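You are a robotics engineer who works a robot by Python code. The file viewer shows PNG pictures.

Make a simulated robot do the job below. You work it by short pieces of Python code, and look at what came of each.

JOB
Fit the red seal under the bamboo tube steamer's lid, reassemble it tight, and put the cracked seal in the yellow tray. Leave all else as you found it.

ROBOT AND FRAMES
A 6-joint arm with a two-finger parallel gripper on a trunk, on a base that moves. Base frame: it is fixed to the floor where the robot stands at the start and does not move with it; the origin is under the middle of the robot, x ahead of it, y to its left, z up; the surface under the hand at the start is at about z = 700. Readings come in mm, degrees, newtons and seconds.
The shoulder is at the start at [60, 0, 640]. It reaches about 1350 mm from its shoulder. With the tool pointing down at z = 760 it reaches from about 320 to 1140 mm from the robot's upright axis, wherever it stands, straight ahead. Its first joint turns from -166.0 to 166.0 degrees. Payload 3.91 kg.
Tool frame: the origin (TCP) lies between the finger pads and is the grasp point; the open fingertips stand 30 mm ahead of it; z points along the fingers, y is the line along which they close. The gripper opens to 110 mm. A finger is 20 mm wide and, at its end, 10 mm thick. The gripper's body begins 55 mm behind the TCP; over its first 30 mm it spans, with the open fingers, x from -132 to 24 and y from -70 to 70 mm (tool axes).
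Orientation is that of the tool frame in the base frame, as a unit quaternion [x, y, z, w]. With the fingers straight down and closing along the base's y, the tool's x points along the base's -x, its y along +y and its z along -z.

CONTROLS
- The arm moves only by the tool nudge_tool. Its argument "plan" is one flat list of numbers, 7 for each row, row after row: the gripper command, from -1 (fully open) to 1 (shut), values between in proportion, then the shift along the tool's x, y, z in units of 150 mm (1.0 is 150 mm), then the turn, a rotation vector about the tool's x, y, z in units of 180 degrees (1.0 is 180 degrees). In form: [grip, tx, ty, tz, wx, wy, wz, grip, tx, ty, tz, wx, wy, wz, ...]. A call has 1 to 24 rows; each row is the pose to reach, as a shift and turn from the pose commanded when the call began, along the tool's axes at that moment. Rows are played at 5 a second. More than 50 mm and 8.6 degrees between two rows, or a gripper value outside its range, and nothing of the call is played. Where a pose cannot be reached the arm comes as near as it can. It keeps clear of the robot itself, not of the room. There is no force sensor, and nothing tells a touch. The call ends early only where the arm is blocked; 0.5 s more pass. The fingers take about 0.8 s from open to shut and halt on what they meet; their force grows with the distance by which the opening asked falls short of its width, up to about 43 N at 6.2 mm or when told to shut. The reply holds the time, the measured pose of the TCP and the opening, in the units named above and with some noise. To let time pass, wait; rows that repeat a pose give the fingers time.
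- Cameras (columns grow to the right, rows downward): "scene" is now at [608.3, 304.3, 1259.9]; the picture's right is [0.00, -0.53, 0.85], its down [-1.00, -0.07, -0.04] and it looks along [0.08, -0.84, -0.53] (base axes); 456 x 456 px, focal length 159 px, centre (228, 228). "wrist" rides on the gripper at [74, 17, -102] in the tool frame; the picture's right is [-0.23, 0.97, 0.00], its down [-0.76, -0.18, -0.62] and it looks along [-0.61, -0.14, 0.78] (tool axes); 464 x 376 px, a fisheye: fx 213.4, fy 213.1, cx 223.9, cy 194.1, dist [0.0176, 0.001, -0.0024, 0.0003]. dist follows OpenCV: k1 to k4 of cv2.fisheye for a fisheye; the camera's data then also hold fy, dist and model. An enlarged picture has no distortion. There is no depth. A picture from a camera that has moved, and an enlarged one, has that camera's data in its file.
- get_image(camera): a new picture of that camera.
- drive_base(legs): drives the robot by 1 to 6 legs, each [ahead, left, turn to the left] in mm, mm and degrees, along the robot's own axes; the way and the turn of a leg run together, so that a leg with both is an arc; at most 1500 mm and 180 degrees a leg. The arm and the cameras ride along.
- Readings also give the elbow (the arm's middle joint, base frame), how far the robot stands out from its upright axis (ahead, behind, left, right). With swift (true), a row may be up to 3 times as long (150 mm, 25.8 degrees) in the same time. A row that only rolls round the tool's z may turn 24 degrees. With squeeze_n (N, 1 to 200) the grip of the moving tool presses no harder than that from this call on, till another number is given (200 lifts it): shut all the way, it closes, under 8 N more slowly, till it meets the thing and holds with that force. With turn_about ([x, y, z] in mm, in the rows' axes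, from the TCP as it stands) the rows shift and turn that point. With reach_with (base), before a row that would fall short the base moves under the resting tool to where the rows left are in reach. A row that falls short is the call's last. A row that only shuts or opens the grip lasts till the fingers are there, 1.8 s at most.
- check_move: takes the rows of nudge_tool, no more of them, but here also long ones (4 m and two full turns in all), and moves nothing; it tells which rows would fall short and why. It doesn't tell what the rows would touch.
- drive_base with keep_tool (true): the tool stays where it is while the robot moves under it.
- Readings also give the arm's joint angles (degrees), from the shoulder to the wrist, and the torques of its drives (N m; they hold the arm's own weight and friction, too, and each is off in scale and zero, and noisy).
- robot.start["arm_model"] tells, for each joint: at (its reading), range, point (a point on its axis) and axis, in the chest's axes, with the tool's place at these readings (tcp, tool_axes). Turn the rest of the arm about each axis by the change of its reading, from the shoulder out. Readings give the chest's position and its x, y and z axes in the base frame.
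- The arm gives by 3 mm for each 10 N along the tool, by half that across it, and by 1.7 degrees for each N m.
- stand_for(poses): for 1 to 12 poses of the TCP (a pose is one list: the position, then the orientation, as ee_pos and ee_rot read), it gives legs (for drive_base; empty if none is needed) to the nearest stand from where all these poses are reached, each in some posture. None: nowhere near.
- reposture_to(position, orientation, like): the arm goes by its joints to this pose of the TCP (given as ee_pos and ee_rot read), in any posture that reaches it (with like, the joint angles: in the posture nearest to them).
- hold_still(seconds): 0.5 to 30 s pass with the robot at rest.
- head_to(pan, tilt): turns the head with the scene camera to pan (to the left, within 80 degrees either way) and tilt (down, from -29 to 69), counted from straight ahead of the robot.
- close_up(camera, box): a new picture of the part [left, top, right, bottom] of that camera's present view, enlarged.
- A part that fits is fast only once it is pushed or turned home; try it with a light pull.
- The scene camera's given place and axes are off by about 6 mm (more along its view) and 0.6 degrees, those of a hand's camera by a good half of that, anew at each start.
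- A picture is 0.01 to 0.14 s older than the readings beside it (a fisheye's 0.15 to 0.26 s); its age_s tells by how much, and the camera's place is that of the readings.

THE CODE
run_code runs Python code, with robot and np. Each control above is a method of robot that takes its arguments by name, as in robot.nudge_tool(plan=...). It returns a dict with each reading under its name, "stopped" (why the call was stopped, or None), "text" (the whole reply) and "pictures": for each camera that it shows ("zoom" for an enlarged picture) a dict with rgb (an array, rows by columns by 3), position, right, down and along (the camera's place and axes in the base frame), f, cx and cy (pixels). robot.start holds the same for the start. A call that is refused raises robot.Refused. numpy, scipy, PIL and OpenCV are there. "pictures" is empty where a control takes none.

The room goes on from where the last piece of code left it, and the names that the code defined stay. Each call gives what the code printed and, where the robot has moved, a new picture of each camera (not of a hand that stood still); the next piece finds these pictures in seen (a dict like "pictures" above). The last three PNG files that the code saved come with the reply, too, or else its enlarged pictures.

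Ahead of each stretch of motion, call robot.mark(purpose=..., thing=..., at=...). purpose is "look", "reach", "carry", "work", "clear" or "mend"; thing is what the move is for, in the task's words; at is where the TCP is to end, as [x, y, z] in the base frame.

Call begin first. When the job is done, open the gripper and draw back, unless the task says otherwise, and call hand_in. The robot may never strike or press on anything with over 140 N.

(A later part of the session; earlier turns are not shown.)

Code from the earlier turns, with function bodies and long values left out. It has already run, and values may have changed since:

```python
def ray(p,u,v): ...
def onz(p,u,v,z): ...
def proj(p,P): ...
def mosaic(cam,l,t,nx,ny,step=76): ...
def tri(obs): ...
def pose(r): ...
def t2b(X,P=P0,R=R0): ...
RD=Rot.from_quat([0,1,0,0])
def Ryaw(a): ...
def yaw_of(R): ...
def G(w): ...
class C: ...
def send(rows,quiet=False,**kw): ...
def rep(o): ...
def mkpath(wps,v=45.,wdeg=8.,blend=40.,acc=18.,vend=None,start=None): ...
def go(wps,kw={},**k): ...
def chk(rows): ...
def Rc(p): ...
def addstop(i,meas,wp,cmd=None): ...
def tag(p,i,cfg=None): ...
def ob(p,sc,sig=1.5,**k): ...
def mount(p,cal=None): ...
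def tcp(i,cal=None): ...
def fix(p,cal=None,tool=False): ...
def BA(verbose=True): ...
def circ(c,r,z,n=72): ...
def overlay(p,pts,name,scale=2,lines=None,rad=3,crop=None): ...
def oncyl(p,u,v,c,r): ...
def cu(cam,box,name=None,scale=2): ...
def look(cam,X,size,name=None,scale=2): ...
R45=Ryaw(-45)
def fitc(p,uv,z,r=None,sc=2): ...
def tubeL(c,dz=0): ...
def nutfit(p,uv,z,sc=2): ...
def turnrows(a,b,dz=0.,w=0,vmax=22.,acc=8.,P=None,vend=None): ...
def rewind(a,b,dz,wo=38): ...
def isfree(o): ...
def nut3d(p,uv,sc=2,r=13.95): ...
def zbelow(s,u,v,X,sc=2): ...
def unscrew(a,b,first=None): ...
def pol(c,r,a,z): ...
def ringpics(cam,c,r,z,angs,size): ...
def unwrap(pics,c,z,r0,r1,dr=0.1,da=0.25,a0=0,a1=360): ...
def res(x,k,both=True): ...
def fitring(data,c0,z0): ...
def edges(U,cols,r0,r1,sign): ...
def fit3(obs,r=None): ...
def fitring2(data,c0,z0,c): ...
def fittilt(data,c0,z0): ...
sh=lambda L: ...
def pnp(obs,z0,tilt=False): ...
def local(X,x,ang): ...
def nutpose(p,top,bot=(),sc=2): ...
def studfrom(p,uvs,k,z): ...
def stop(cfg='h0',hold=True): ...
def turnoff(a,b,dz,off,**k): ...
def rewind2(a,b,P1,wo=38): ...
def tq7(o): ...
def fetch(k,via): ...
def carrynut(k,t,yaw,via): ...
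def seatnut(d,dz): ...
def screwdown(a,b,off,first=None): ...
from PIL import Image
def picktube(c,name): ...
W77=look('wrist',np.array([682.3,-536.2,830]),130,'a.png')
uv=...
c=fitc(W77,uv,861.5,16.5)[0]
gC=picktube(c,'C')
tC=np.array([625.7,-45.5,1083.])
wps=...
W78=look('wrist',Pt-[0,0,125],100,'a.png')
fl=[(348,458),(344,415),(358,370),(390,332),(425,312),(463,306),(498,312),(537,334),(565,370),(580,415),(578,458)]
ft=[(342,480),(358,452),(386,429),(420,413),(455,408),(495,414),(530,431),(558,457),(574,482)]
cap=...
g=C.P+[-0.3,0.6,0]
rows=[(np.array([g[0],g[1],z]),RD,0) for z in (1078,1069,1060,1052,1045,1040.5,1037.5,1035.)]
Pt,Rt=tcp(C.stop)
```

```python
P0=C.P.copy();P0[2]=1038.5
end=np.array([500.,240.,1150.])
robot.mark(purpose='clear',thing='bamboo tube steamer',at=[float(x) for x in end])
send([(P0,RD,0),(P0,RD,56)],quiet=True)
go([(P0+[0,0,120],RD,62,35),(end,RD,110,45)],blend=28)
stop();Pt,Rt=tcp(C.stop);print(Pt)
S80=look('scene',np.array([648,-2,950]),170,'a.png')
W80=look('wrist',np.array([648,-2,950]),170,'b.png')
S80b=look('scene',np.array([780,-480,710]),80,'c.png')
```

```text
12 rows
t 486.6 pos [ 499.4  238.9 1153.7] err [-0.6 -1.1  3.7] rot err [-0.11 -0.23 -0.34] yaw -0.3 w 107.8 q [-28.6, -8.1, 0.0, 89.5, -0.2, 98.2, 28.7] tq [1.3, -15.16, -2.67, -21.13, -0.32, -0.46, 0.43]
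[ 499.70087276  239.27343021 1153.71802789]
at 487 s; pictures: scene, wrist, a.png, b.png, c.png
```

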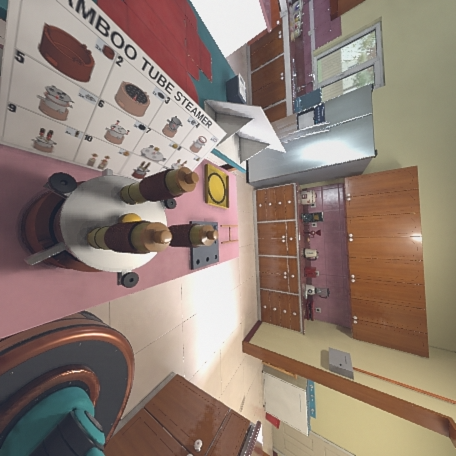

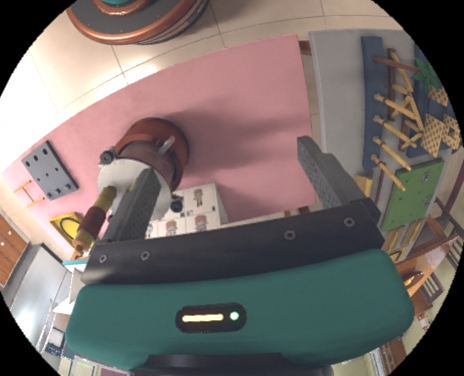

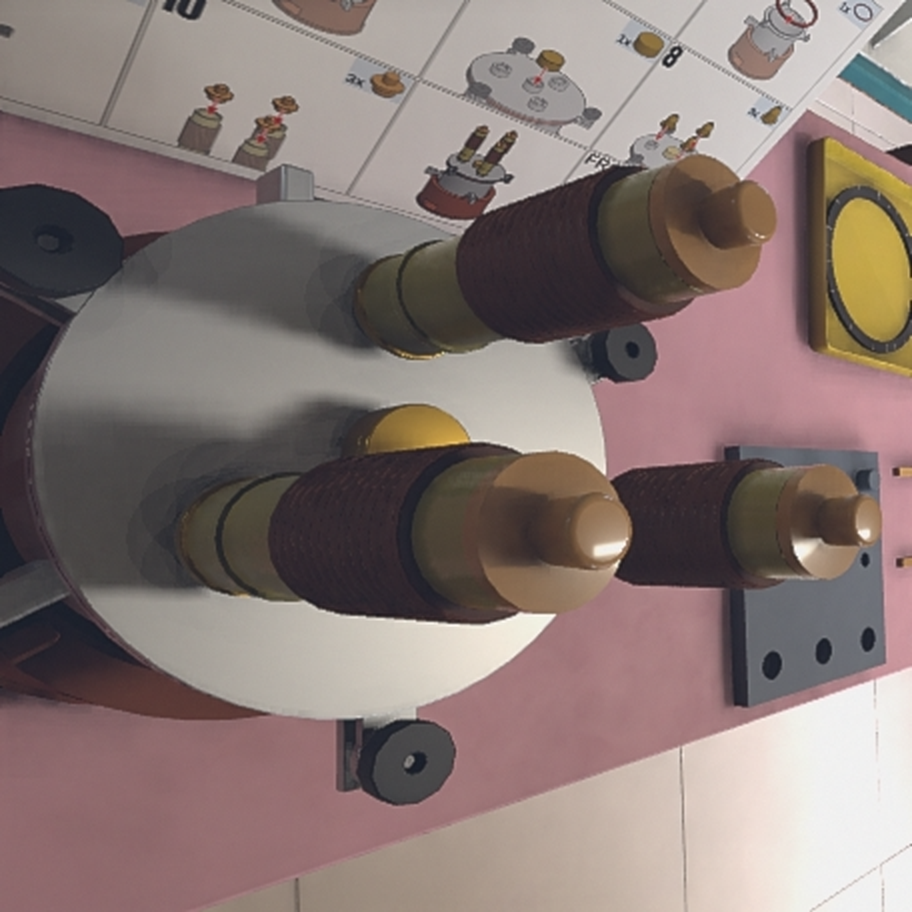

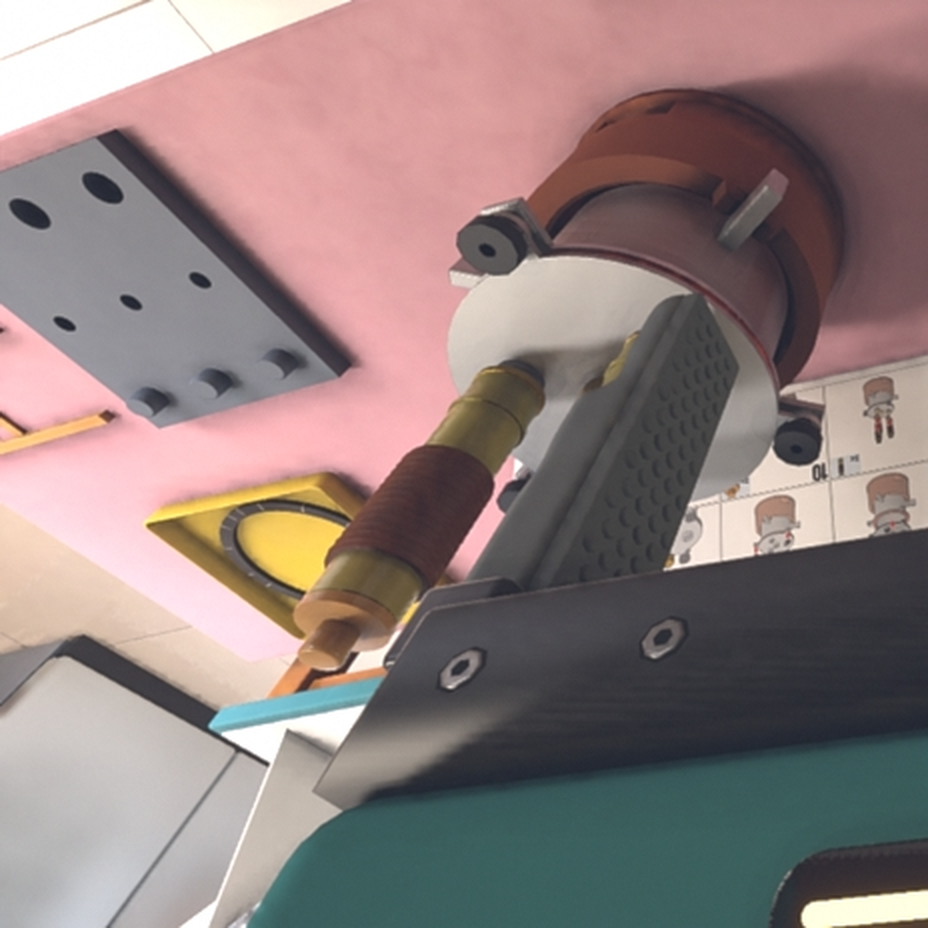

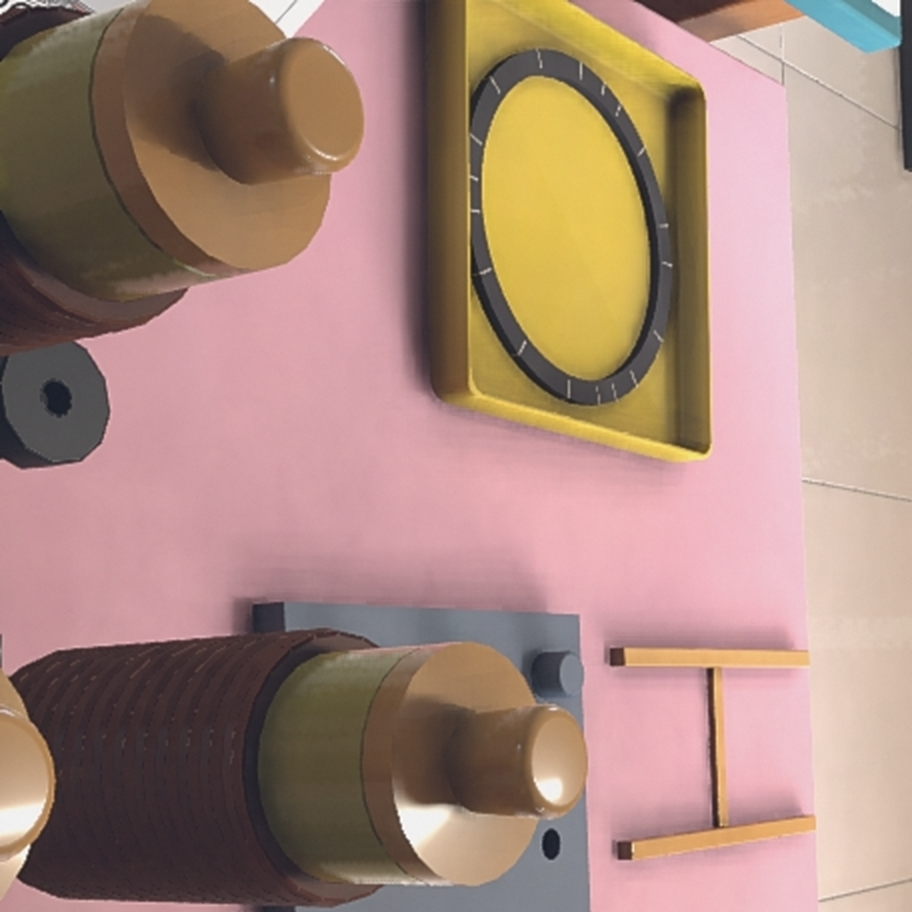

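```python
L=[]
for c in ((621.5,43.0),(701.3,1.2),(625.5,-46.3)): L+=tubeL(c)+[circ(c,7.5,1086.5)]
overlay(fix(S80),None,'a.png',lines=L)
W81=look('wrist',np.array([590,60,903]),70,'b.png')
s0=robot.start['pictures']['scene']
Image.fromarray(s0['rgb']).resize((912,912),Image.LANCZOS).save('c.png')
```

```text
at 487 s; pictures: a.png, b.png, c.png
```

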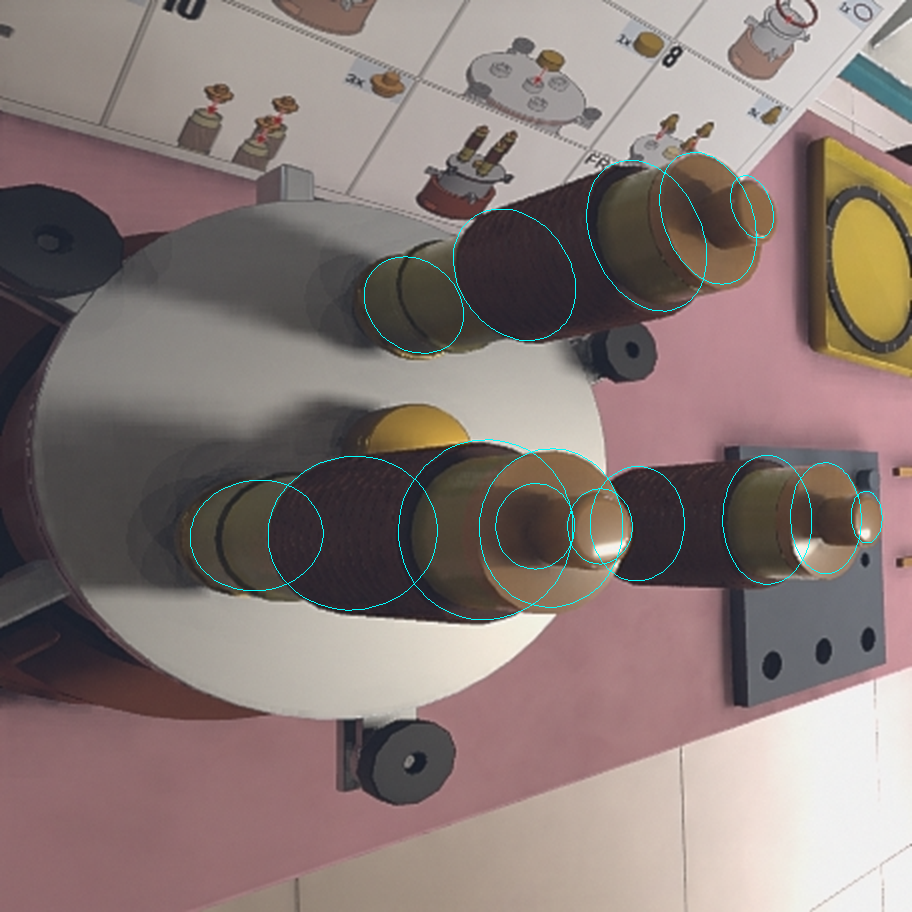

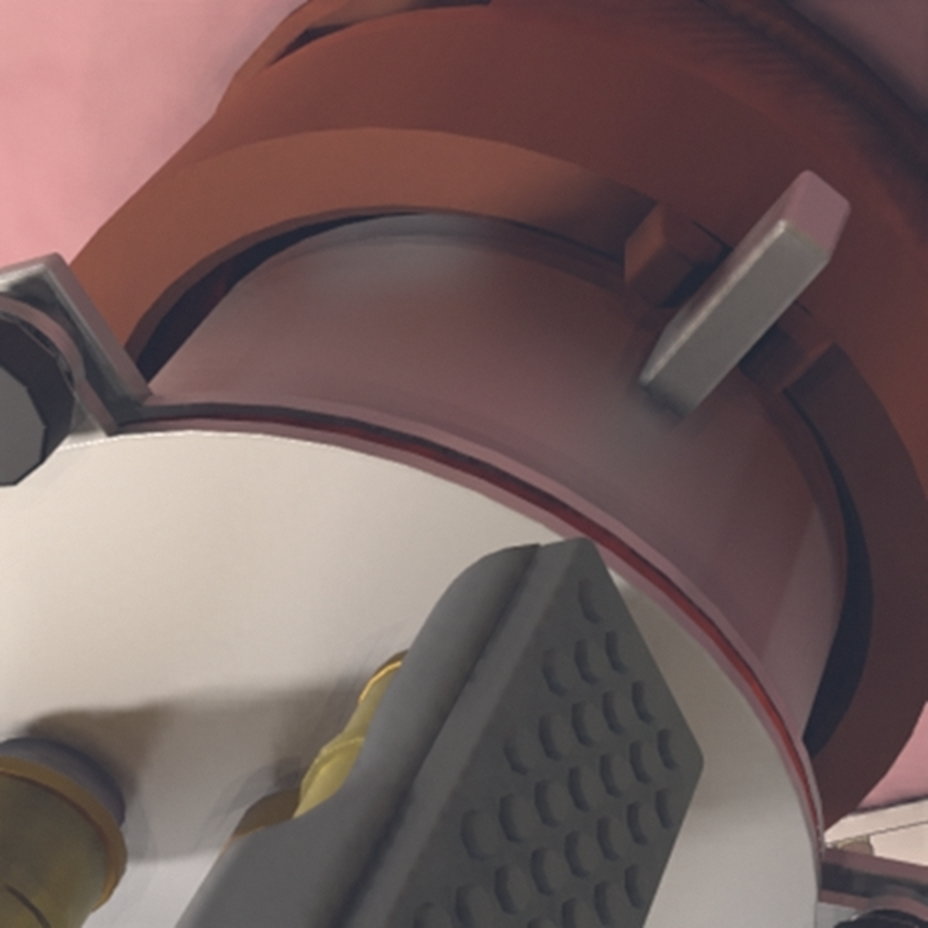

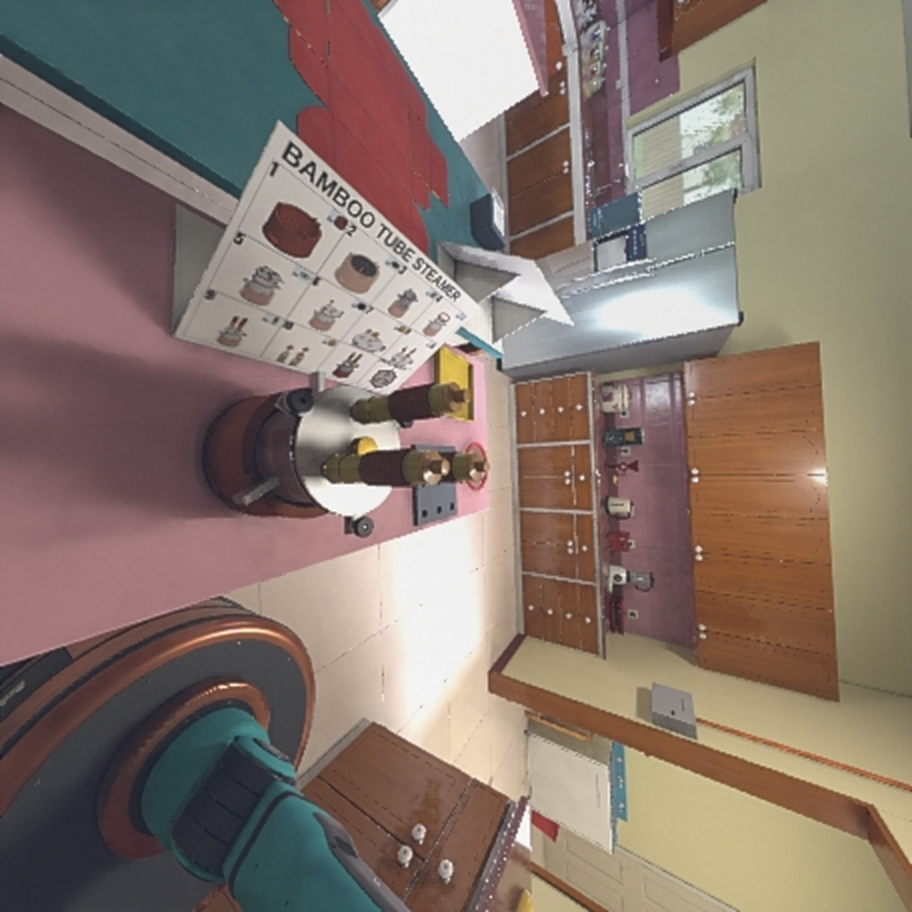

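Request:
hand_in()

```text
Handed in.
```

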